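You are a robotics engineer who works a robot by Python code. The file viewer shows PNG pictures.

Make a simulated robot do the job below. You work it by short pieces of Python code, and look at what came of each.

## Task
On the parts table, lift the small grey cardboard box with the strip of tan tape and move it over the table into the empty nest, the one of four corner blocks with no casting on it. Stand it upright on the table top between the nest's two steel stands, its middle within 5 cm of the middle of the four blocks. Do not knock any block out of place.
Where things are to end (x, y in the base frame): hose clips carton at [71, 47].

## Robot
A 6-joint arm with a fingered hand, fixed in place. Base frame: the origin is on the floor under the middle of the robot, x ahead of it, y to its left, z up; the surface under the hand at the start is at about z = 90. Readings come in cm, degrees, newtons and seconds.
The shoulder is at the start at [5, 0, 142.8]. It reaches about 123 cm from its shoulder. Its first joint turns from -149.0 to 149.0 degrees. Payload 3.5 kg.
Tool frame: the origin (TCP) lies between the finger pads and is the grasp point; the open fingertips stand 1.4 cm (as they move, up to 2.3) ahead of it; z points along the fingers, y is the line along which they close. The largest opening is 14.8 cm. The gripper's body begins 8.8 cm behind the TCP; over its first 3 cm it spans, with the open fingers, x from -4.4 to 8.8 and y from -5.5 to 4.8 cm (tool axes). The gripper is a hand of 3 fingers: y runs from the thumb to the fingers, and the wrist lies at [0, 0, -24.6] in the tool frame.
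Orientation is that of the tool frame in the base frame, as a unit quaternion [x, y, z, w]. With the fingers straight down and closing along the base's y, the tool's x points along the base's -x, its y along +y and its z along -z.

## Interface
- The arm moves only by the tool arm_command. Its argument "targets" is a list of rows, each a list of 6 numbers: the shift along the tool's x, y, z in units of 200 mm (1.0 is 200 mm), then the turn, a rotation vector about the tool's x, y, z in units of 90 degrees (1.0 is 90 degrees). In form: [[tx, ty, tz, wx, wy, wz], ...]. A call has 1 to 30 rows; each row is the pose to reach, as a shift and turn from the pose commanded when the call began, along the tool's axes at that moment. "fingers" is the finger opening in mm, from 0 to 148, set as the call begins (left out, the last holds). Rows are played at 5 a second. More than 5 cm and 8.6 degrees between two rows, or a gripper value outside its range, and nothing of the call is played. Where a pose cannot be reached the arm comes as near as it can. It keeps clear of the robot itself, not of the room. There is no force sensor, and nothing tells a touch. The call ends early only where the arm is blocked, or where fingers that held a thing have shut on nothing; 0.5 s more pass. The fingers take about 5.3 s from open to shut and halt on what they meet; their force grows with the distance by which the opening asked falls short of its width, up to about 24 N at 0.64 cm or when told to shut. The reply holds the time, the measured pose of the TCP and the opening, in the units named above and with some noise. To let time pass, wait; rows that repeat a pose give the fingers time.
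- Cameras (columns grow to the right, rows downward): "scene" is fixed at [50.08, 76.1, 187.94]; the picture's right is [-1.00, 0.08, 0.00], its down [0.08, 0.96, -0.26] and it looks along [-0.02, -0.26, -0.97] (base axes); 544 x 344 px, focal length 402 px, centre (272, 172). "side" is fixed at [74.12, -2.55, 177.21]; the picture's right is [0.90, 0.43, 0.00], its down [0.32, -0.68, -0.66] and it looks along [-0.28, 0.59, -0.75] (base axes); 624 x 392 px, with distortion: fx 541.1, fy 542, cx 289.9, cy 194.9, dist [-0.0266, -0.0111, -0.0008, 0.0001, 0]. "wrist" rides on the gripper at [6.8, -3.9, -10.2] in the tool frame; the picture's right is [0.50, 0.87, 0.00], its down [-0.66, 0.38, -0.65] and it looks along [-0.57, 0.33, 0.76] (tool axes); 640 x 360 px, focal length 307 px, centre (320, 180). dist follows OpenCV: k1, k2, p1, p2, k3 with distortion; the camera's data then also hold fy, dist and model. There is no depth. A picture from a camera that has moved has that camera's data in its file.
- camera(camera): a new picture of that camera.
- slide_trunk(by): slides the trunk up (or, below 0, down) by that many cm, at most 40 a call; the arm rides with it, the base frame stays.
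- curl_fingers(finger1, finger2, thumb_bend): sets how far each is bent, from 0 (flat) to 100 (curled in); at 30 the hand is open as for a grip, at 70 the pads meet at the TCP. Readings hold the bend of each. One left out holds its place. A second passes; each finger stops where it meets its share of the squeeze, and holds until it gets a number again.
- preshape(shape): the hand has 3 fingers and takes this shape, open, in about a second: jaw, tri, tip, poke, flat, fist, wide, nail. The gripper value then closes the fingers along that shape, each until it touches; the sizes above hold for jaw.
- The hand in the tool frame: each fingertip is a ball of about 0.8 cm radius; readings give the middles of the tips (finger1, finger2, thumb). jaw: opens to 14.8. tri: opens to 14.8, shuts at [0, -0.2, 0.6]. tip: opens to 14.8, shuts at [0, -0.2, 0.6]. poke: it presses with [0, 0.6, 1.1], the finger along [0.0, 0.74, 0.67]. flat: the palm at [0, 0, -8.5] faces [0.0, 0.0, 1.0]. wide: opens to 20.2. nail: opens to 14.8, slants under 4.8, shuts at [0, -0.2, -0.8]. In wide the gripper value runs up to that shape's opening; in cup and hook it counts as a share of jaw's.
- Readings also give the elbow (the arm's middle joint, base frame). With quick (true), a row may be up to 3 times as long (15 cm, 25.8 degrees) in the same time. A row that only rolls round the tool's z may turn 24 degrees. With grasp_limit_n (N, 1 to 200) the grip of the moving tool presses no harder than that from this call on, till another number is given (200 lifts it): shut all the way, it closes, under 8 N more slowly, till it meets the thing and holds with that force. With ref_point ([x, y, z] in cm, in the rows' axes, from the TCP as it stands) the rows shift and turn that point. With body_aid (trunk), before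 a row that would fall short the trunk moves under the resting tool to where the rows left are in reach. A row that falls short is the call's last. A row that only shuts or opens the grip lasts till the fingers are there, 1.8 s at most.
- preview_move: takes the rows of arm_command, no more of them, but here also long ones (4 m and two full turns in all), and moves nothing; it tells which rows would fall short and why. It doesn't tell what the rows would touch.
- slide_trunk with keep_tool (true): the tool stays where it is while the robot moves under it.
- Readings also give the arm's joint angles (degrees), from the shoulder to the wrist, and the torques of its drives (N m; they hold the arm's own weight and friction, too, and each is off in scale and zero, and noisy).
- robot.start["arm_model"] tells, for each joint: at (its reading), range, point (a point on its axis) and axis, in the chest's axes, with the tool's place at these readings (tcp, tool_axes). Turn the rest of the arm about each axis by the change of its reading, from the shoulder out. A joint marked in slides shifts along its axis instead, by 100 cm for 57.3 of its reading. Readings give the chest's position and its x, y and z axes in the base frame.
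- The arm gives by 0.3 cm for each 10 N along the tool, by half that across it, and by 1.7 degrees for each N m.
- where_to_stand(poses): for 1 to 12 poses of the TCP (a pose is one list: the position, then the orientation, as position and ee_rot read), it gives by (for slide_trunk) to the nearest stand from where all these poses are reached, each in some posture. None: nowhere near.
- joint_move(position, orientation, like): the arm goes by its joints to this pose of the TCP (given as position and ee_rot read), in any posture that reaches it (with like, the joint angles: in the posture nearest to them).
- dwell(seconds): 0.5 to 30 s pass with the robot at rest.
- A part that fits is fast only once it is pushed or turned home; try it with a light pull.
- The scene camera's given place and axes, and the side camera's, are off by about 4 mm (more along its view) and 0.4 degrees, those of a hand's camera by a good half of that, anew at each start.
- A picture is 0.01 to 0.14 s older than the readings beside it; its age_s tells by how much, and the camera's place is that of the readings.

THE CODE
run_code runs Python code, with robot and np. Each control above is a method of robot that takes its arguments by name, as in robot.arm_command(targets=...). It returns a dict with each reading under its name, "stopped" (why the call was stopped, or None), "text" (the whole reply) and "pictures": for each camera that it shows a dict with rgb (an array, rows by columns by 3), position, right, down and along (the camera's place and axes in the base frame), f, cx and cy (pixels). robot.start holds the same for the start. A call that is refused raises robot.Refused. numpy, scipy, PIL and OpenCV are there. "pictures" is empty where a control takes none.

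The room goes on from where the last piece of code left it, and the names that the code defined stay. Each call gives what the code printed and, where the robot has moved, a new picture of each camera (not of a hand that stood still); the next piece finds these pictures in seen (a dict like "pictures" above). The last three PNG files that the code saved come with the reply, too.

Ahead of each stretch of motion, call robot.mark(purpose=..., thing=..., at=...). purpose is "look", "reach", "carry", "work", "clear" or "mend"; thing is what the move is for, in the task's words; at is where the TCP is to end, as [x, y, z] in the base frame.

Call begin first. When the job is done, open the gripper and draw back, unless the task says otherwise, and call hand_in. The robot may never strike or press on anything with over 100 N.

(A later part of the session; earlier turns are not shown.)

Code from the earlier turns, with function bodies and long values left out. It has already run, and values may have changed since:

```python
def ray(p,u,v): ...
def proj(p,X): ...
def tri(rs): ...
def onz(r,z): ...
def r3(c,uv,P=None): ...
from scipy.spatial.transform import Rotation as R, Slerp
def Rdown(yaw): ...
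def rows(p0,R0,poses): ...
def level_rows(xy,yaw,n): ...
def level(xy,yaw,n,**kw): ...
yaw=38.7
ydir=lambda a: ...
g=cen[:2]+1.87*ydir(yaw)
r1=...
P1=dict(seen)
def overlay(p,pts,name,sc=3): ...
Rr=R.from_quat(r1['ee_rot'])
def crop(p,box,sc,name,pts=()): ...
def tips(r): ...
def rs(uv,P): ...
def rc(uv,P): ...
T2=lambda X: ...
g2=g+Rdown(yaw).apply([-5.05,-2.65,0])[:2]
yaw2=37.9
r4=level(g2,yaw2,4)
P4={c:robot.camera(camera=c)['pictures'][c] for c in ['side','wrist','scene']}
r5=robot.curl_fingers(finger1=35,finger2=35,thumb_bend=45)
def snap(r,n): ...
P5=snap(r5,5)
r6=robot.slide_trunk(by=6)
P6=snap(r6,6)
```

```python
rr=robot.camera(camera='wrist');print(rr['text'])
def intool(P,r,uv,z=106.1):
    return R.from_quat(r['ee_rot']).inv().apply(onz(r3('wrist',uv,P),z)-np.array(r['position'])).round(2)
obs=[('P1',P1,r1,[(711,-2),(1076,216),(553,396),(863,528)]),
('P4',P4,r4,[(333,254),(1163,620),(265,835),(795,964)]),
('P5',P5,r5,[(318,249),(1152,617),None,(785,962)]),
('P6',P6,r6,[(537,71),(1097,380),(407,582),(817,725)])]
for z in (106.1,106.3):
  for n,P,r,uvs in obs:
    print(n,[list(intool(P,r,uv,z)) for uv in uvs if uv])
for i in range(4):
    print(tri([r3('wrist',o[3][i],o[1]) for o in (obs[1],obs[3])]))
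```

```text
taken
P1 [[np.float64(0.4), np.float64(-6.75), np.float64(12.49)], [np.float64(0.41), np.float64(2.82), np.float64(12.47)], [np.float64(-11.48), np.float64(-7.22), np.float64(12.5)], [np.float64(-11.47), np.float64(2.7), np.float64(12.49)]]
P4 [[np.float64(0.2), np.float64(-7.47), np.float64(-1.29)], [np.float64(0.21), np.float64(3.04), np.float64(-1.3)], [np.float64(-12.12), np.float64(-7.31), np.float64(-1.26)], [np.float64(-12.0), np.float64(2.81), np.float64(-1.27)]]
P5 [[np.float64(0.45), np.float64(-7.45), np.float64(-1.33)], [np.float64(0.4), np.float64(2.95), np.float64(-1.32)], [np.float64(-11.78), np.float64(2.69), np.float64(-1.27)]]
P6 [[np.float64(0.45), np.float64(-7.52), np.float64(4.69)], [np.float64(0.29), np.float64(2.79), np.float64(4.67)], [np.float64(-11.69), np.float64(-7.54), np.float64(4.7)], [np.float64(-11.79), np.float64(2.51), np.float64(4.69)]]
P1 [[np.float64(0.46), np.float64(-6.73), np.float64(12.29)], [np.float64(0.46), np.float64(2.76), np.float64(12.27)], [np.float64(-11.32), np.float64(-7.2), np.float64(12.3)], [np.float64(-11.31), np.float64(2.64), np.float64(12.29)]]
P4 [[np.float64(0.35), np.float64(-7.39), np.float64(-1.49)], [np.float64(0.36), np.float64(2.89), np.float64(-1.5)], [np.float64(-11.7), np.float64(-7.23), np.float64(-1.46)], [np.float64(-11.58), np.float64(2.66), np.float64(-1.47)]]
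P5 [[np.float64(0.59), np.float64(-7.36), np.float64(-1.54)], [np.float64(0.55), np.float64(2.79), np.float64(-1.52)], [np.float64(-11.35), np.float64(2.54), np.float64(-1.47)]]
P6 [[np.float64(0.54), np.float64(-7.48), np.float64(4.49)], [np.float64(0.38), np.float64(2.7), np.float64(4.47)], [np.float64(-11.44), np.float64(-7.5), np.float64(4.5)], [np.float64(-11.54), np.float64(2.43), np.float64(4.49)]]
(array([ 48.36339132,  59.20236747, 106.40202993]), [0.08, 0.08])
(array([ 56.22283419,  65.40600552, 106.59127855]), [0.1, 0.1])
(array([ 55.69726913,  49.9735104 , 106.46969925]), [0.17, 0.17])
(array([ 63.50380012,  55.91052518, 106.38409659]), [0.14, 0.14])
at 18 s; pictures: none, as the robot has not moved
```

```python
c3=g2+Rdown(yaw2).apply([0.1,-2.1,0])[:2]
byaw=37.5;yaw3=byaw-30
g3=c3+3.27*ydir(byaw-90)
pv=robot.preview_move(targets=level_rows(g3,yaw3,6))['text'];print(c3,g3,pv)
if pv.startswith('every'):
    robot.mark(purpose='mend',thing='small grey cardboard box',at=[g3[0],g3[1],104.2])
    robot.preshape(shape='wide')
    r7=level(g3,yaw3,6)
    P7=snap(r7,7)
    crop(P7['side'],(260,70,420,290),6,'s7.png',tips(r7))
    crop(P7['wrist'],(0,0,640,360),3,'w7.png',tips(r7))
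    for t in tips(r7): print('along',round((t[:2]-c3)@ydir(byaw-90),2),'across',round((t[:2]-c3)@ydir(byaw),2),t[2])
```

```text
[52.81506567 62.29698747] [54.80571554 59.70272205] every row is in reach
fingertips at the last pose, as now bent (base frame): [[57.6, 66.4, 109.8], [59.3, 53.9, 109.8], [47.5, 58.7, 109.7]]
clock: 21.1
position: [54.84, 59.64, 110.77]
ee_rot: [0.659, 0.752, -0.001, 0.0]
gripper_width: 20.13
shape: wide
bend: [5.0, 5.0, 0.0]
fingertips: [[9.49, 5.54, -1.21], [-9.42, 5.53, -1.17], [-0.05, -10.81, -1.23]]
joint angles: [-50.2, 0.0, 10.1, 9.2, 0.0, -90.1, 42.6]
joint torques: [0.57, 0.03, -0.28, -0.23, 0.01, -0.03, 0.02]
elbow: [48.18, 52.17, 134.8]
joints allow a turn about the tool's z of: [130.0, -210.0]
trunk travel left (down, up): [-86.4, 10.6]
chest position: [0.1, 0.05, 135.31]
chest axes: [[1.0, 0.0, 0.0], [0.0, 1.0, -0.0002], [0.0, 0.0002, 1.0]]
along -2.12 across 9.53 111.9591531387717
along 14.26 across 0.08 111.94409697675302
along -2.01 across -9.4 112.01632517358715
at 21 s; pictures: scene, wrist, side, s7.png, w7.png
```

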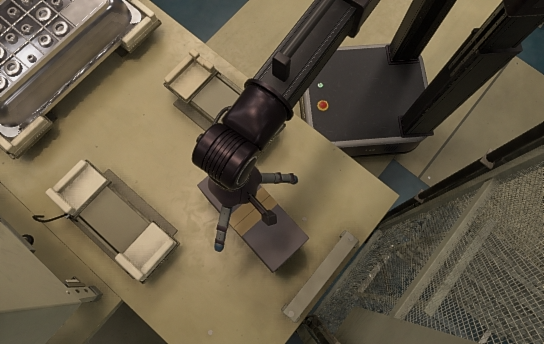

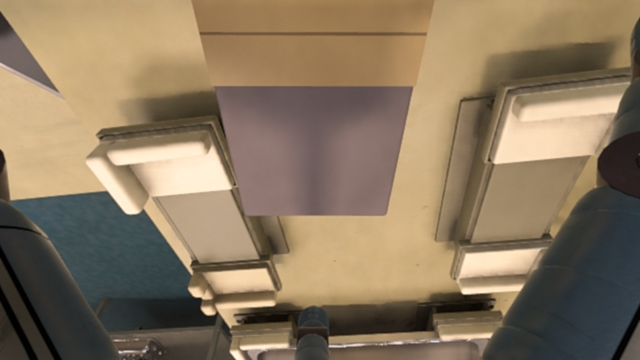

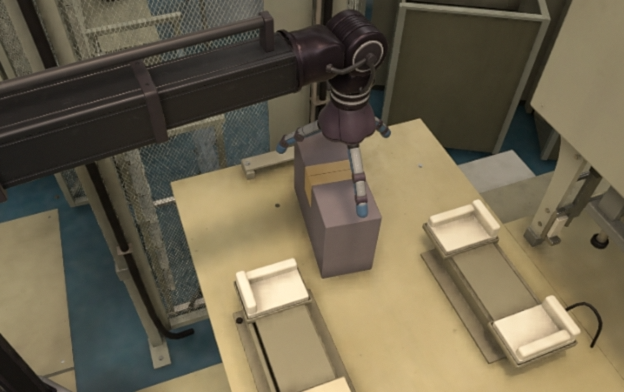

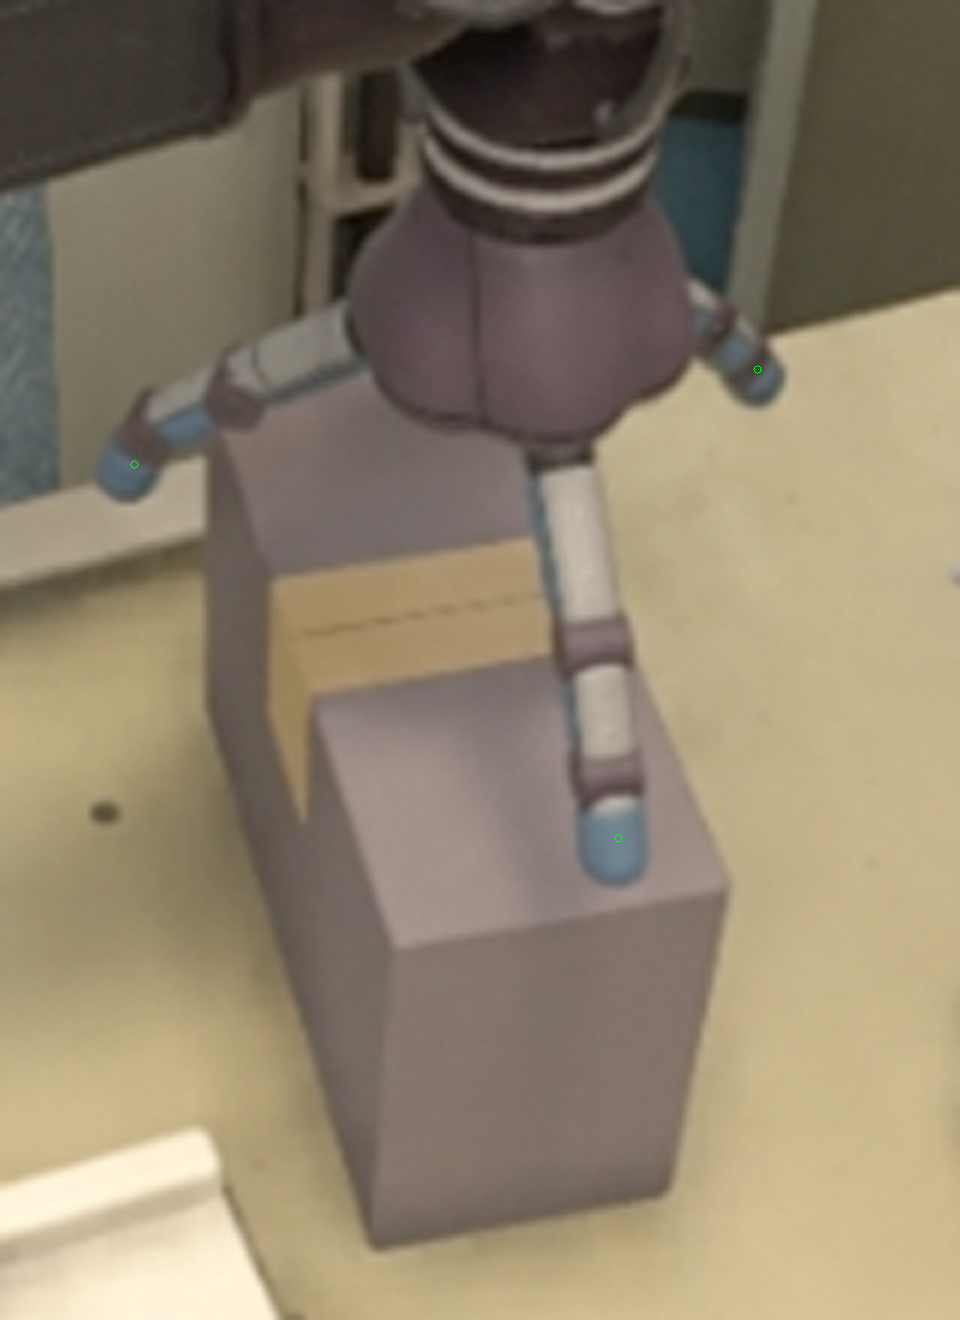

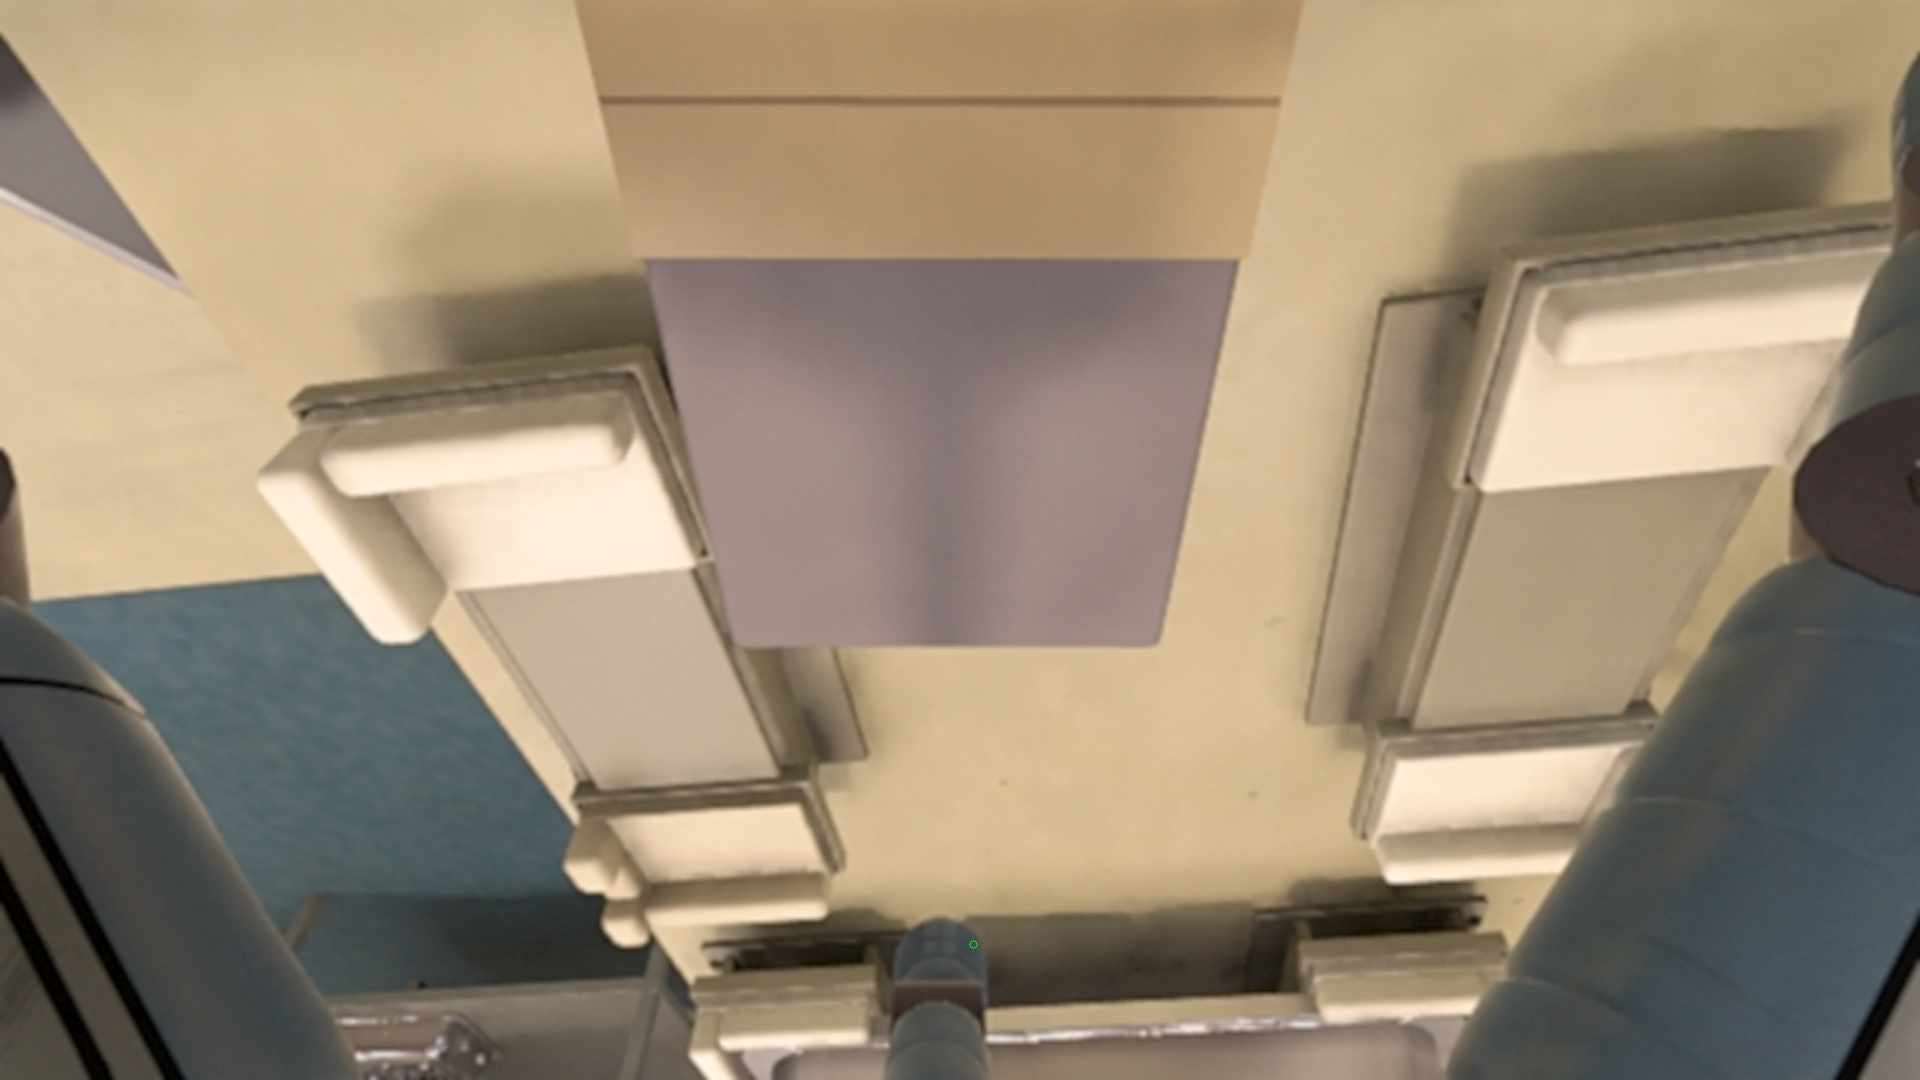

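```python
ks=[]
for uv in [(1196,272),(1222,333),(1233,365)]:
    o,d=r3('side',uv,P1);o=Rr.inv().apply(o-np.array(r1['position']));d=Rr.inv().apply(d)
    e=np.r_[ydir(150),0];nn=np.r_[ydir(60),0];X=o-d*(o@nn)/(d@nn);ks.append([X@e,X[2]])
ks=np.array(ks);ks+=np.array([10.95,-1.2])-ks[2];print(ks.round(2))
q=np.array([8.58,-2.0]);ss=np.linspace(0,1,50)[:,None]
gap=min(np.linalg.norm(ks[i]+(ks[i+1]-ks[i])*ss-q,axis=1).min() for i in (0,1))-0.9;print('gap',gap)
if gap>0.2:
    robot.mark(purpose='reach',thing='small grey cardboard box',at=[g3[0],g3[1],104.1])
    r=robot.slide_trunk(by=-6.7);print(r['position'],r['joint torques'],r['stopped'])
    r8=robot.curl_fingers(finger1=46,thumb_bend=46);print(r8['text'])
    P8=snap(r8,8)
    crop(P8['side'],(260,70,420,290),6,'s8.png',tips(r8))
    crop(P8['wrist'],(0,0,640,360),3,'w8.png',tips(r8))
```

```text
[[ 7.61 -5.48]
 [ 9.89 -2.75]
 [10.95 -1.2 ]]
gap 0.5867713101246531
[54.74, 59.68, 104.08] [-0.09, 0.02, 0.04, 0.15, 0.03, -0.03, -0.01] None
clock: 23.9
position: [54.72, 59.65, 104.01]
ee_rot: [0.659, 0.752, -0.001, 0.0]
gripper_width: 11.04
shape: fingers
bend: [39.0, 5.0, 25.0]
fingertips: [[5.55, 3.31, 0.84], [-9.42, 5.53, -1.17], [-0.06, -8.0, 0.67]]
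joint angles: [-50.2, 0.0, 10.1, 9.2, 0.0, -90.1, 42.6]
joint torques: [-0.07, 0.01, -1.69, -1.66, -0.1, -0.45, 0.01]
elbow: [48.48, 52.2, 128.36]
trunk travel left (down, up): [-79.7, 17.3]
chest position: [-0.1, -0.06, 128.71]
chest axes: [[1.0, 0.0, -0.0001], [0.0, 1.0, -0.0004], [0.0001, 0.0004, 1.0]]
at 24 s; pictures: scene, wrist, side, s8.png, w8.png
```

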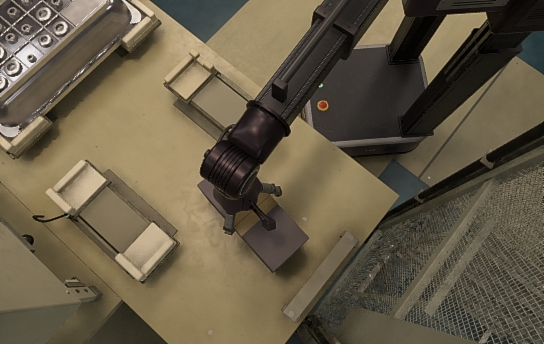

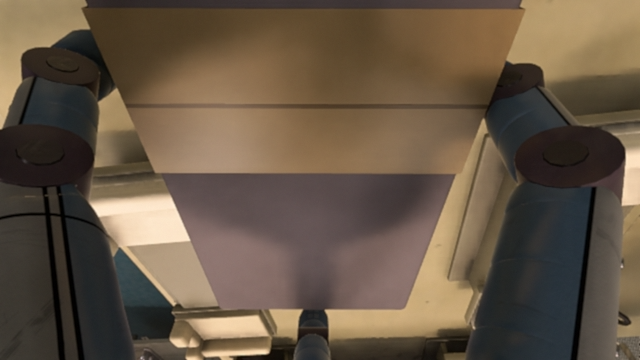

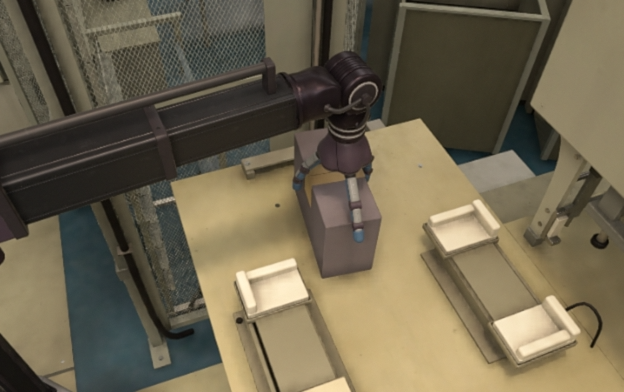

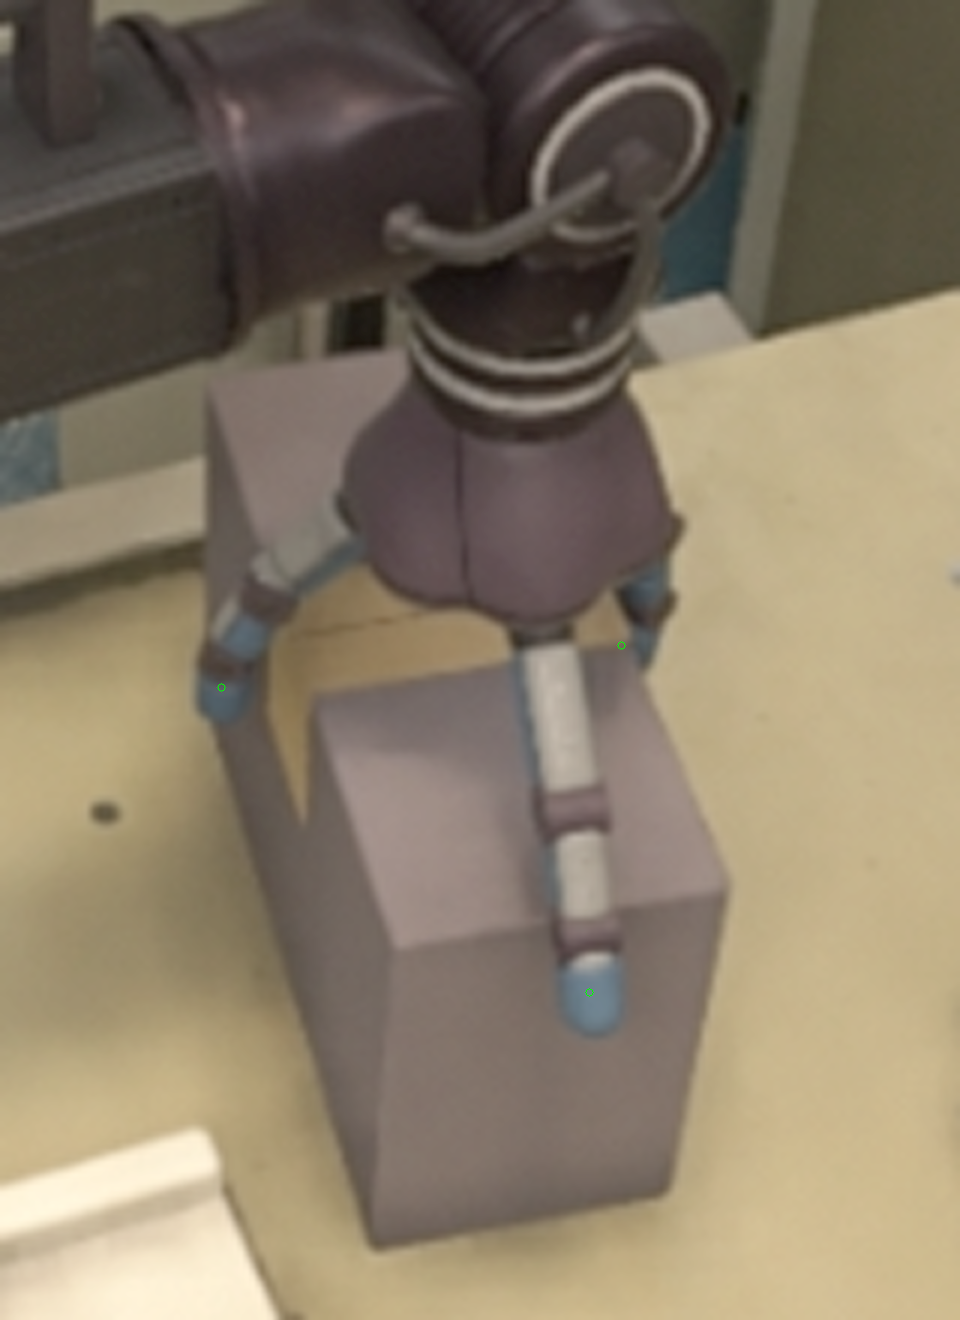

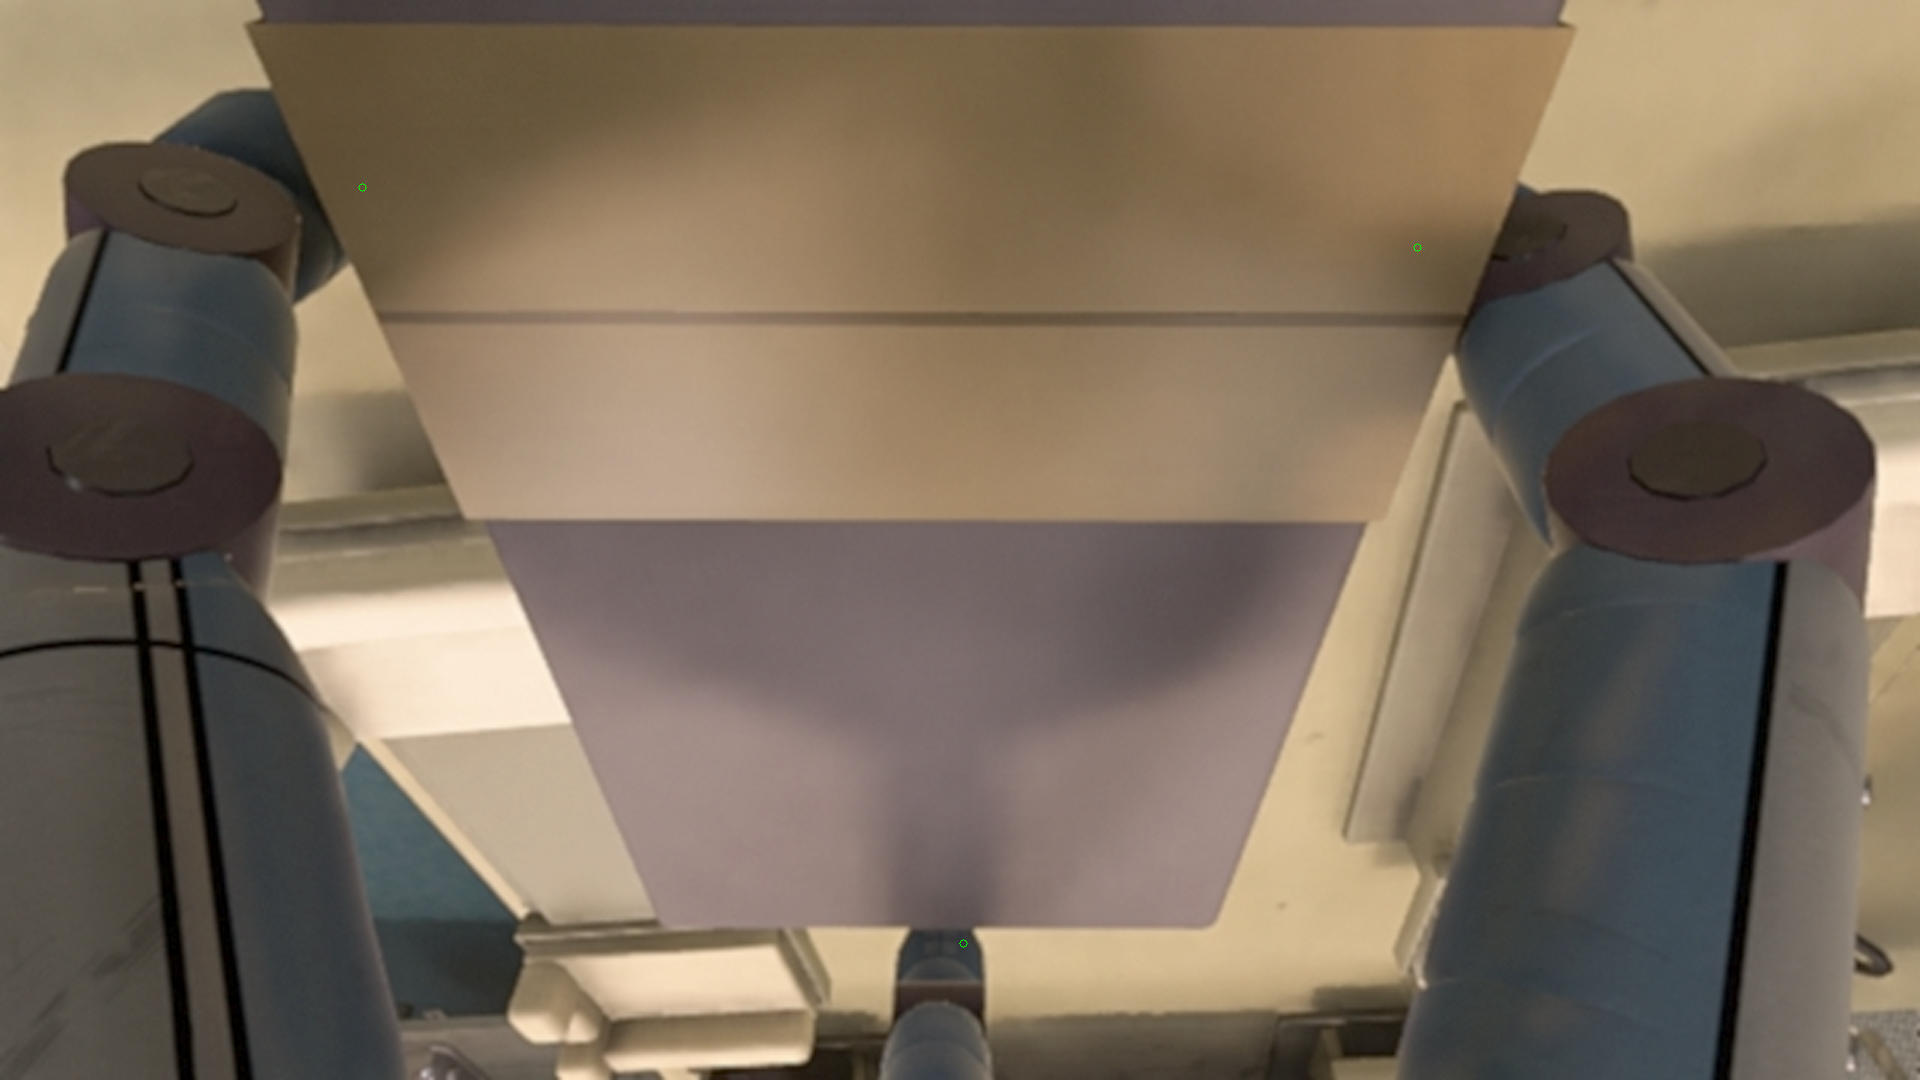

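```python
robot.mark(purpose='reach',thing='small grey cardboard box',at=[g3[0],g3[1],104.1])
r9=robot.curl_fingers(finger1=46,thumb_bend=46);print(r9['text'])
P9=snap(r9,9)
crop(P9['side'],(260,70,420,290),6,'s9.png',tips(r9))
crop(P9['wrist'],(0,0,640,360),3,'w9.png',tips(r9))
for t in tips(r9): print('along',round((t[:2]-c3)@ydir(byaw-90),2),'across',round((t[:2]-c3)@ydir(byaw),2),t[2])
```

```text
clock: 25.4
position: [54.57, 59.72, 104.07]
ee_rot: [0.659, 0.752, -0.002, 0.001]
gripper_width: 9.6
shape: fingers
bend: [43.0, 5.0, 34.0]
fingertips: [[4.98, 3.23, 0.64], [-9.42, 5.53, -1.17], [0.0, -6.72, 0.75]]
joint angles: [-50.2, 0.0, 10.1, 9.2, -0.1, -90.2, 42.7]
joint torques: [1.91, 0.0, 1.55, 1.61, -0.32, 0.32, -0.03]
elbow: [48.32, 52.23, 128.13]
trunk travel left (down, up): [-79.7, 17.3]
chest position: [-0.13, -0.08, 128.71]
chest axes: [[1.0, 0.0002, 0.0001], [-0.0002, 1.0, -0.0002], [-0.0001, 0.0002, 1.0]]
along 0.41 across 5.11 103.40392502425509
along 14.03 across -0.09 105.26964762600146
along -0.24 across -6.0 103.33136668700426
at 25 s; pictures: scene, wrist, side, s9.png, w9.png
```

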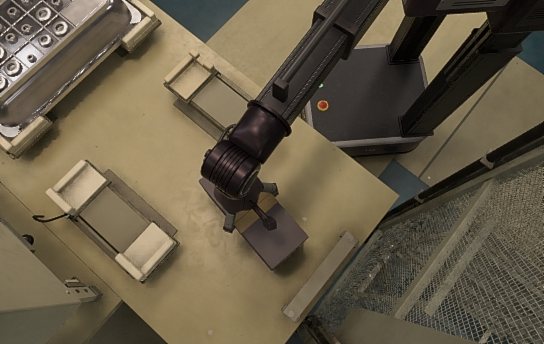

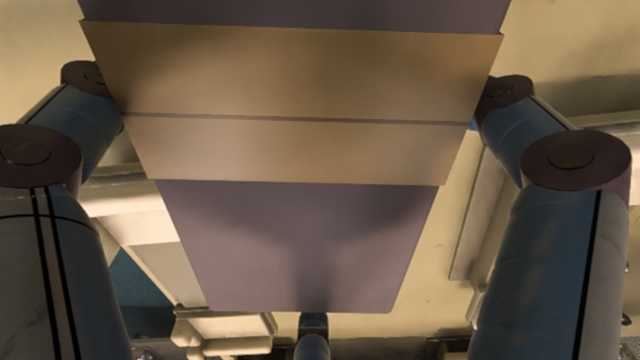

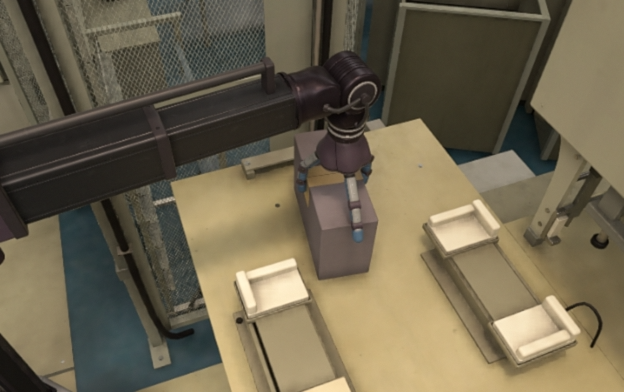

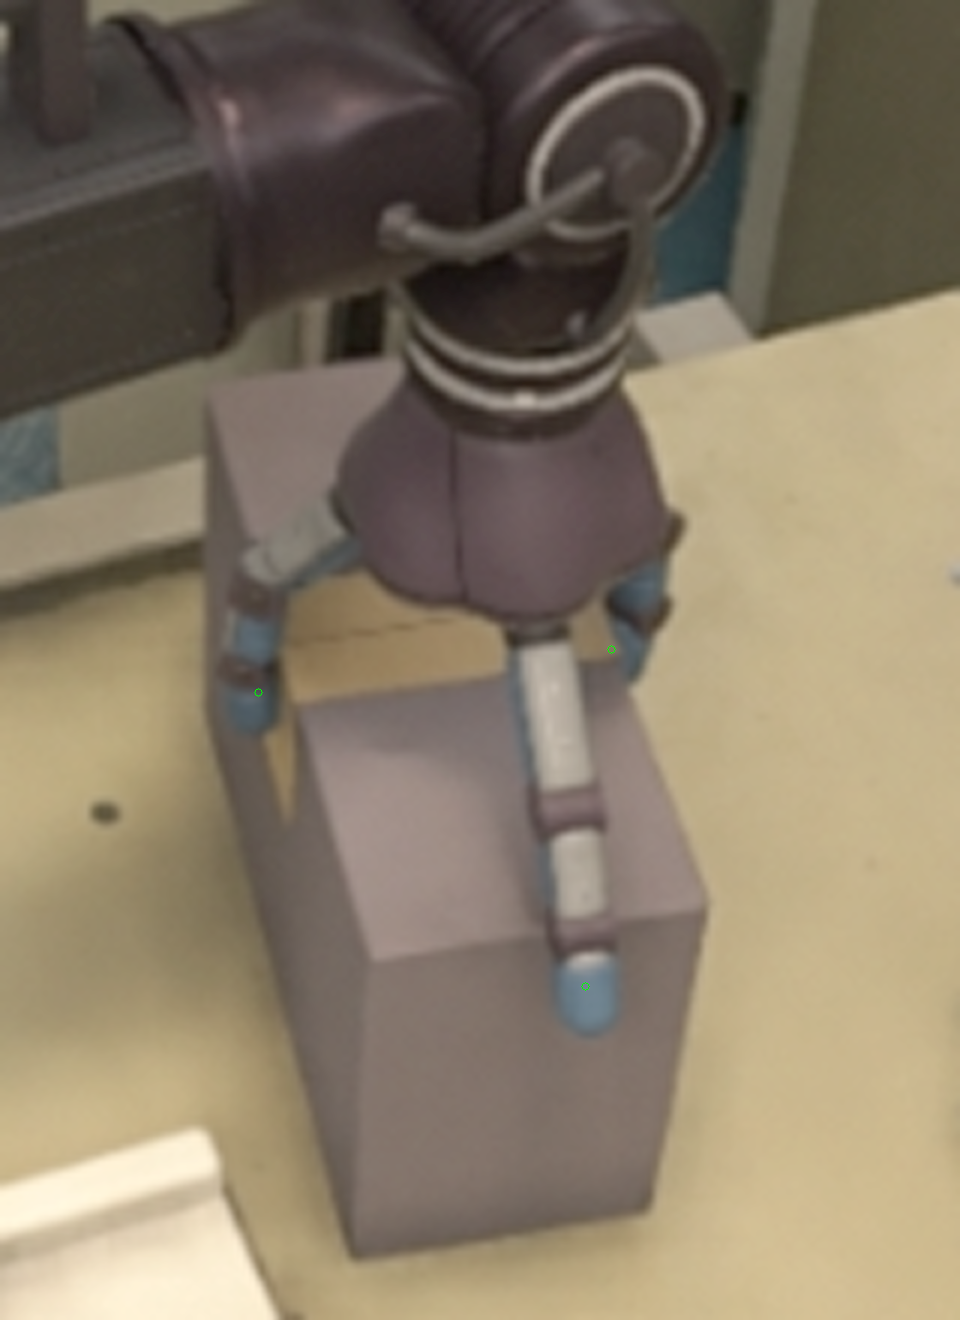

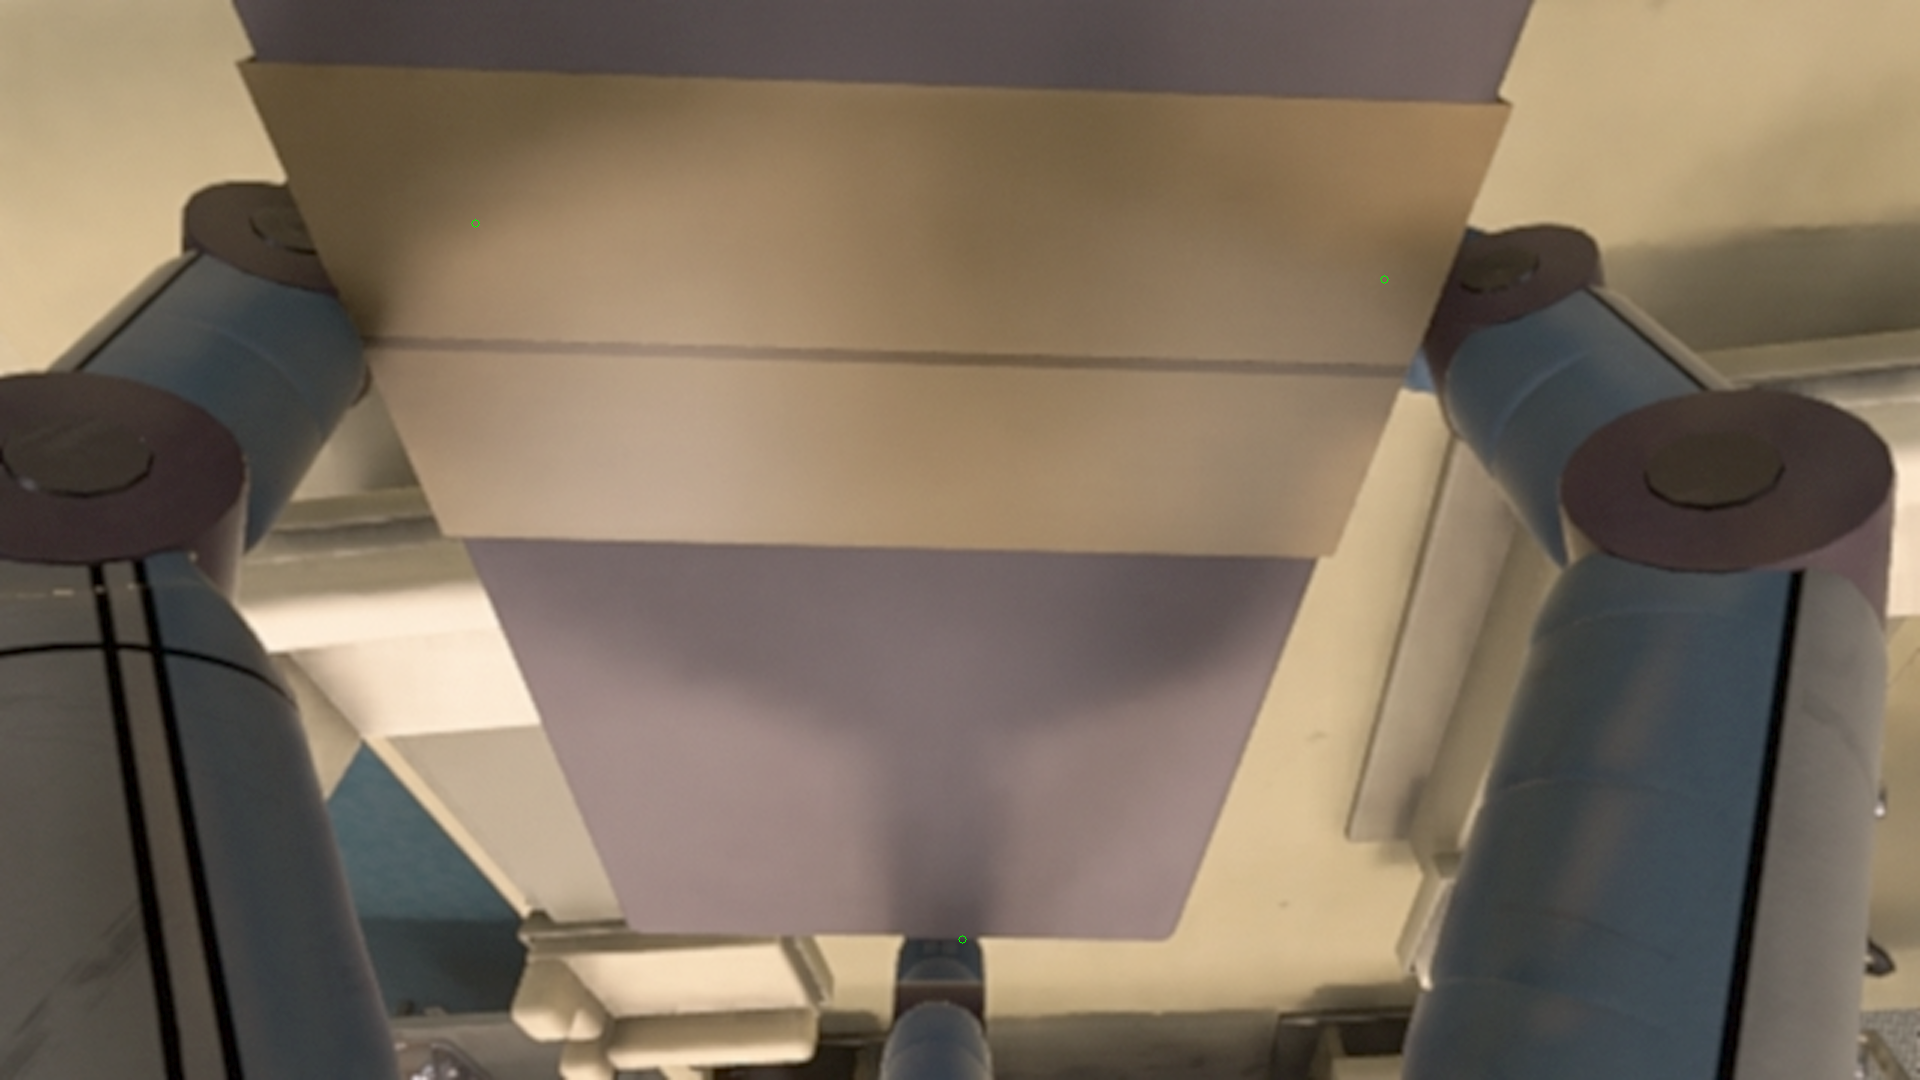

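```python
robot.mark(purpose='carry',thing='small grey cardboard box',at=[g3[0],g3[1],105.6])
r10=robot.slide_trunk(by=1.5);print(r10['text'])
P10=snap(r10,10)
crop(P10['side'],(260,70,420,290),6,'s10.png',tips(r10))
crop(P10['wrist'],(0,0,640,360),3,'w10.png',tips(r10))
```

```text
clock: 26.5
position: [54.82, 59.77, 105.78]
ee_rot: [0.659, 0.753, -0.002, 0.002]
gripper_width: 9.59
shape: fingers
bend: [42.0, 5.0, 34.0]
fingertips: [[4.98, 3.38, 0.56], [-9.42, 5.53, -1.17], [-0.03, -6.49, 0.88]]
joint angles: [-50.3, 0.0, 10.1, 9.3, -0.2, -90.2, 42.7]
joint torques: [0.67, -0.01, -0.17, -0.2, 0.26, 0.05, -0.04]
elbow: [48.38, 52.13, 129.95]
trunk travel left (down, up): [-81.2, 15.8]
chest position: [0.1, 0.03, 130.38]
chest axes: [[1.0, -0.0002, -0.0003], [0.0002, 1.0, -0.0006], [0.0003, 0.0006, 1.0]]
at 26 s; pictures: scene, wrist, side, s10.png, w10.png
```

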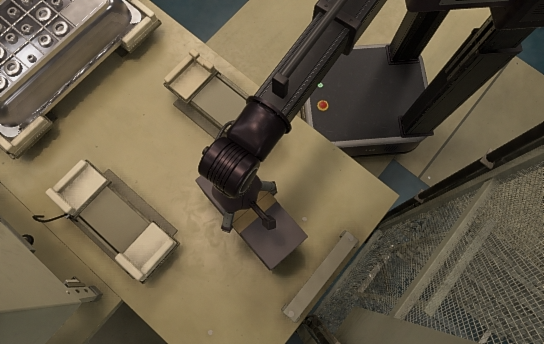

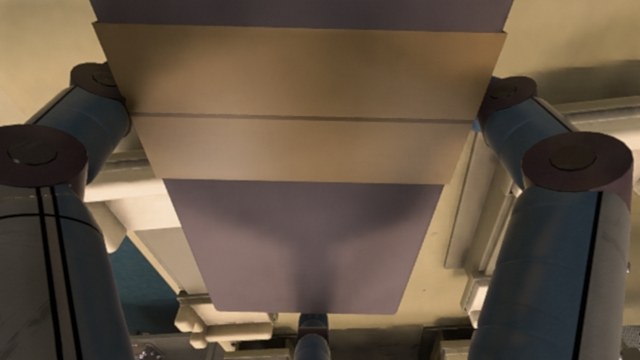

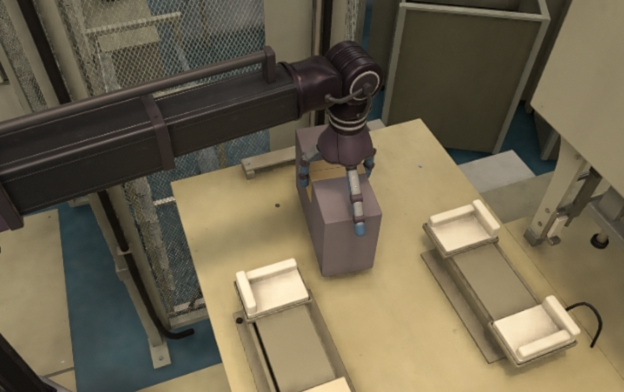

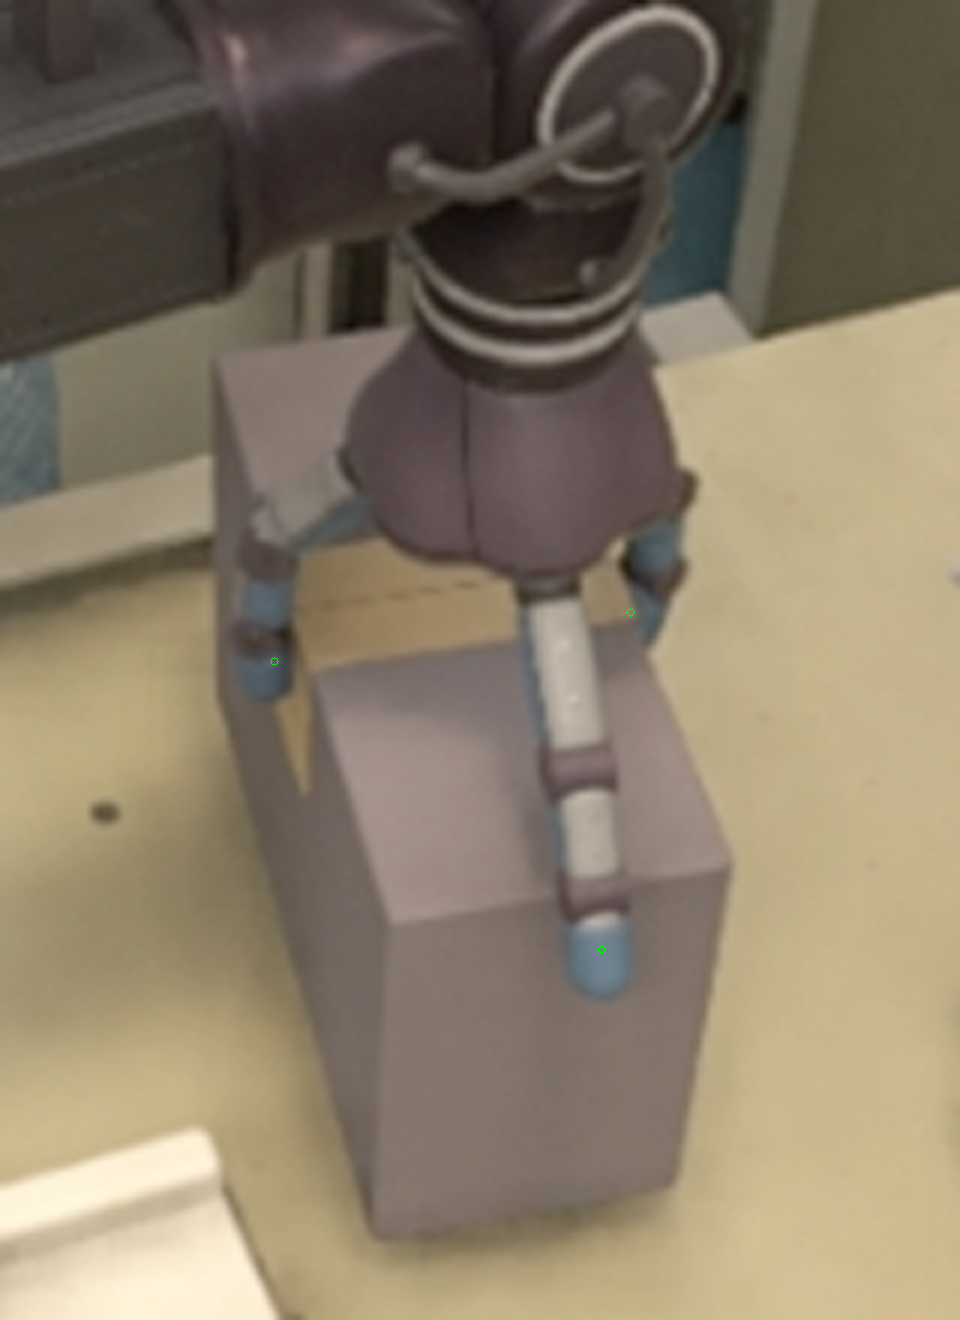

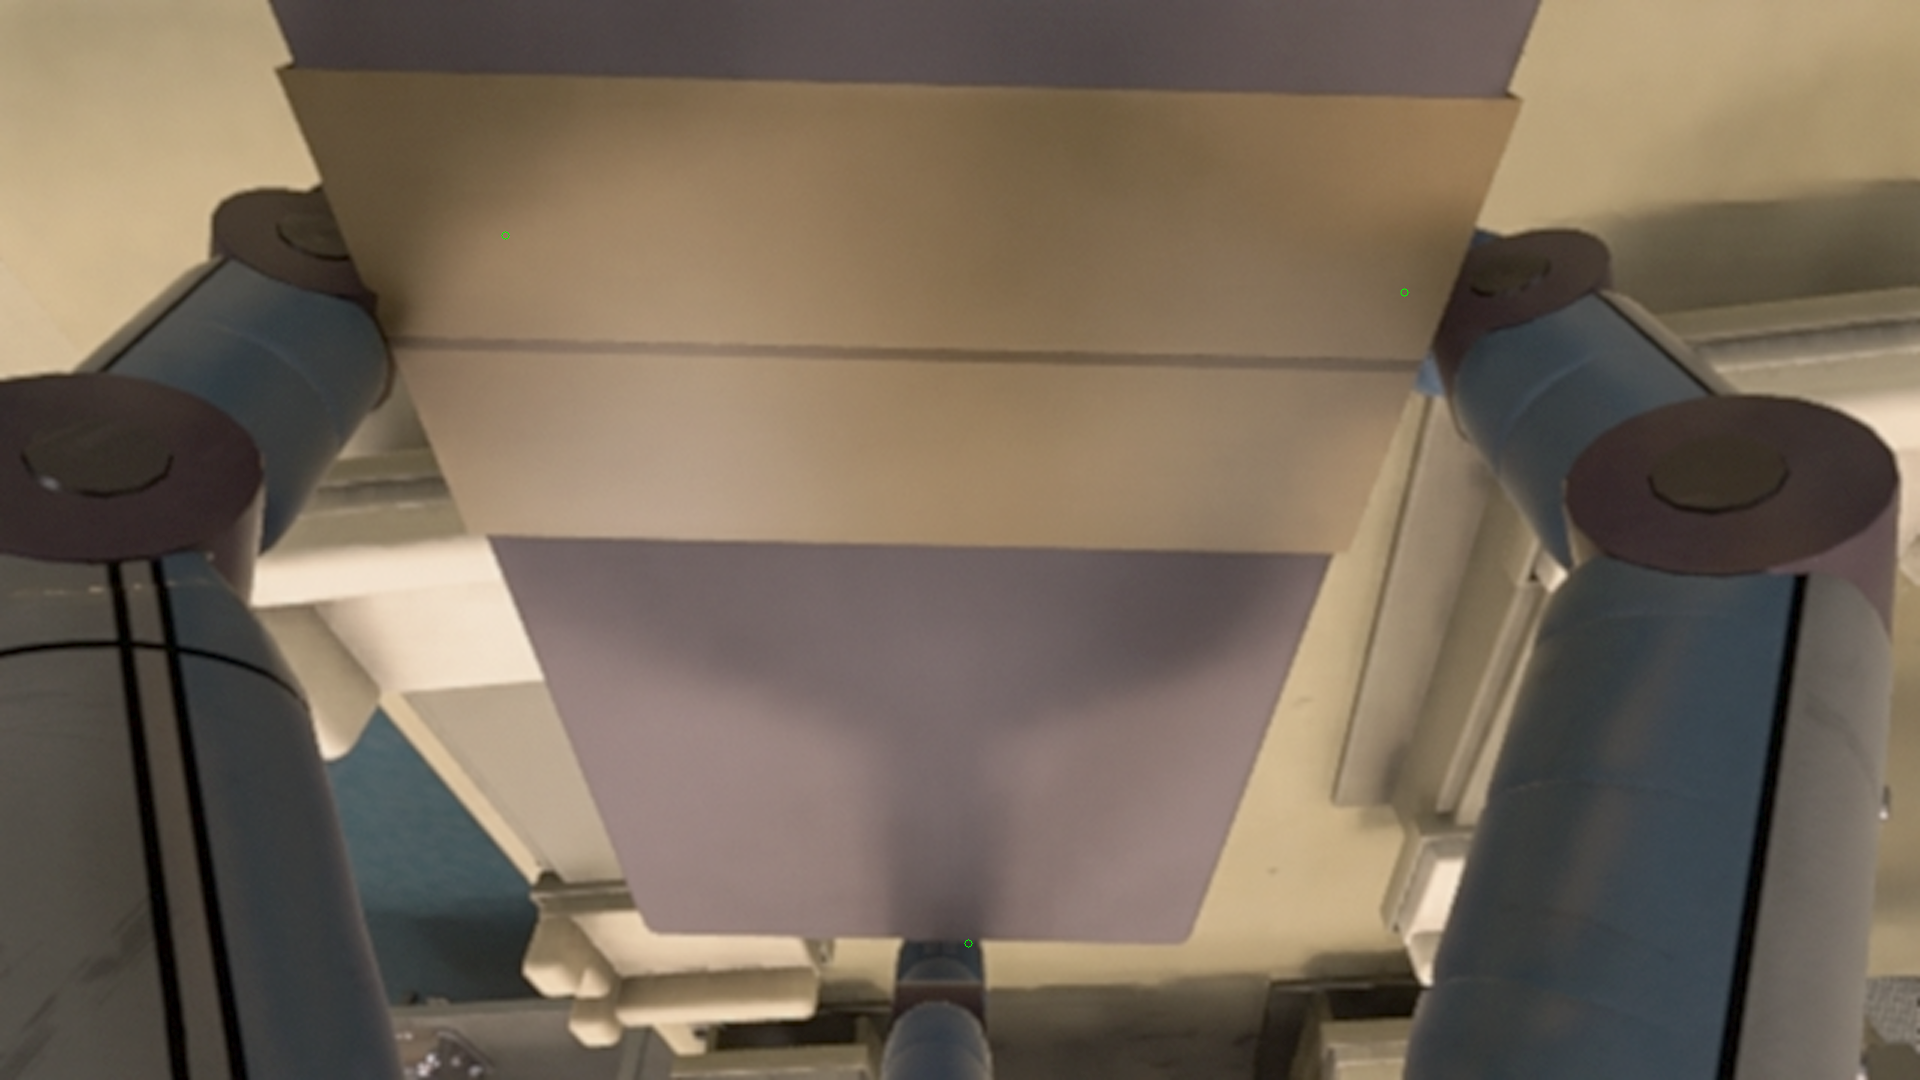

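```python
tgt=np.array([71.4,46.5]);yaw4=16.2
g4=tgt+2.9*ydir(-45)+0.15*ydir(45)
robot.mark(purpose='carry',thing='small grey cardboard box',at=[g4[0],g4[1],104.1])
r11=robot.slide_trunk(by=4.5);print(r11['position'],r11['fingertips'],r11['joint torques'])
w=robot.camera(camera='wrist')['pictures']['wrist']
def tape_edge(p):
    a=p['rgb'][:300,290:330].astype(float).mean(1);q=(a[:,0]-a[:,2])/a.sum(1)
    return int(np.argmin(q[4:]-q[:-4]))+2
print(tape_edge(P10['wrist']),tape_edge(w))
pv=robot.preview_move(targets=level_rows(g4,yaw4,12))['text'];print(g4,pv)
if pv.startswith('every') and abs(tape_edge(w)-tape_edge(P10['wrist']))<6:
    r12=level(g4,yaw4,12)
    P12=snap(r12,12);print(tape_edge(P12['wrist']))
    crop(P12['side'],(220,130,600,392),4,'s12.png',tips(r12))
    crop(P12['wrist'],(0,0,640,360),3,'w12.png',tips(r12))
    crop(P12['scene'],(20,20,320,300),4,'c12.png')
```

```text
[54.85, 59.7, 110.17] [[4.98, 3.38, 0.56], [-9.42, 5.53, -1.17], [-0.03, -6.49, 0.88]] [-0.33, 0.02, -0.62, -0.54, 0.28, 0.01, 0.0]
181 181
[73.55667568 44.55545635] every row is in reach
fingertips at the last pose, as now bent (base frame): [[75.3, 50.2, 109.1], [81.5, 36.9, 110.8], [67.3, 42.7, 108.9]]
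clock: 30.7
position: [73.62, 44.44, 110.14]
ee_rot: [0.601, 0.799, -0.002, 0.002]
gripper_width: 9.55
shape: fingers
bend: [42.0, 5.0, 34.0]
fingertips: [[5.02, 3.31, 0.56], [-9.42, 5.53, -1.17], [-0.03, -6.49, 0.88]]
joint angles: [-33.1, 0.0, 11.2, 10.4, -0.3, -90.1, 17.0]
joint torques: [0.42, 0.02, 0.16, 0.23, 0.16, -0.05, -0.03]
elbow: [65.38, 39.51, 134.41]
joints allow a turn about the tool's z of: [150.0, -190.0]
trunk travel left (down, up): [-85.7, 11.3]
chest position: [0.05, 0.09, 134.8]
chest axes: [[1.0, 0.0, -0.0005], [0.0, 1.0, -0.0005], [0.0005, 0.0005, 1.0]]
181
at 31 s; pictures: scene, wrist, side, s12.png, w12.png, c12.png
```

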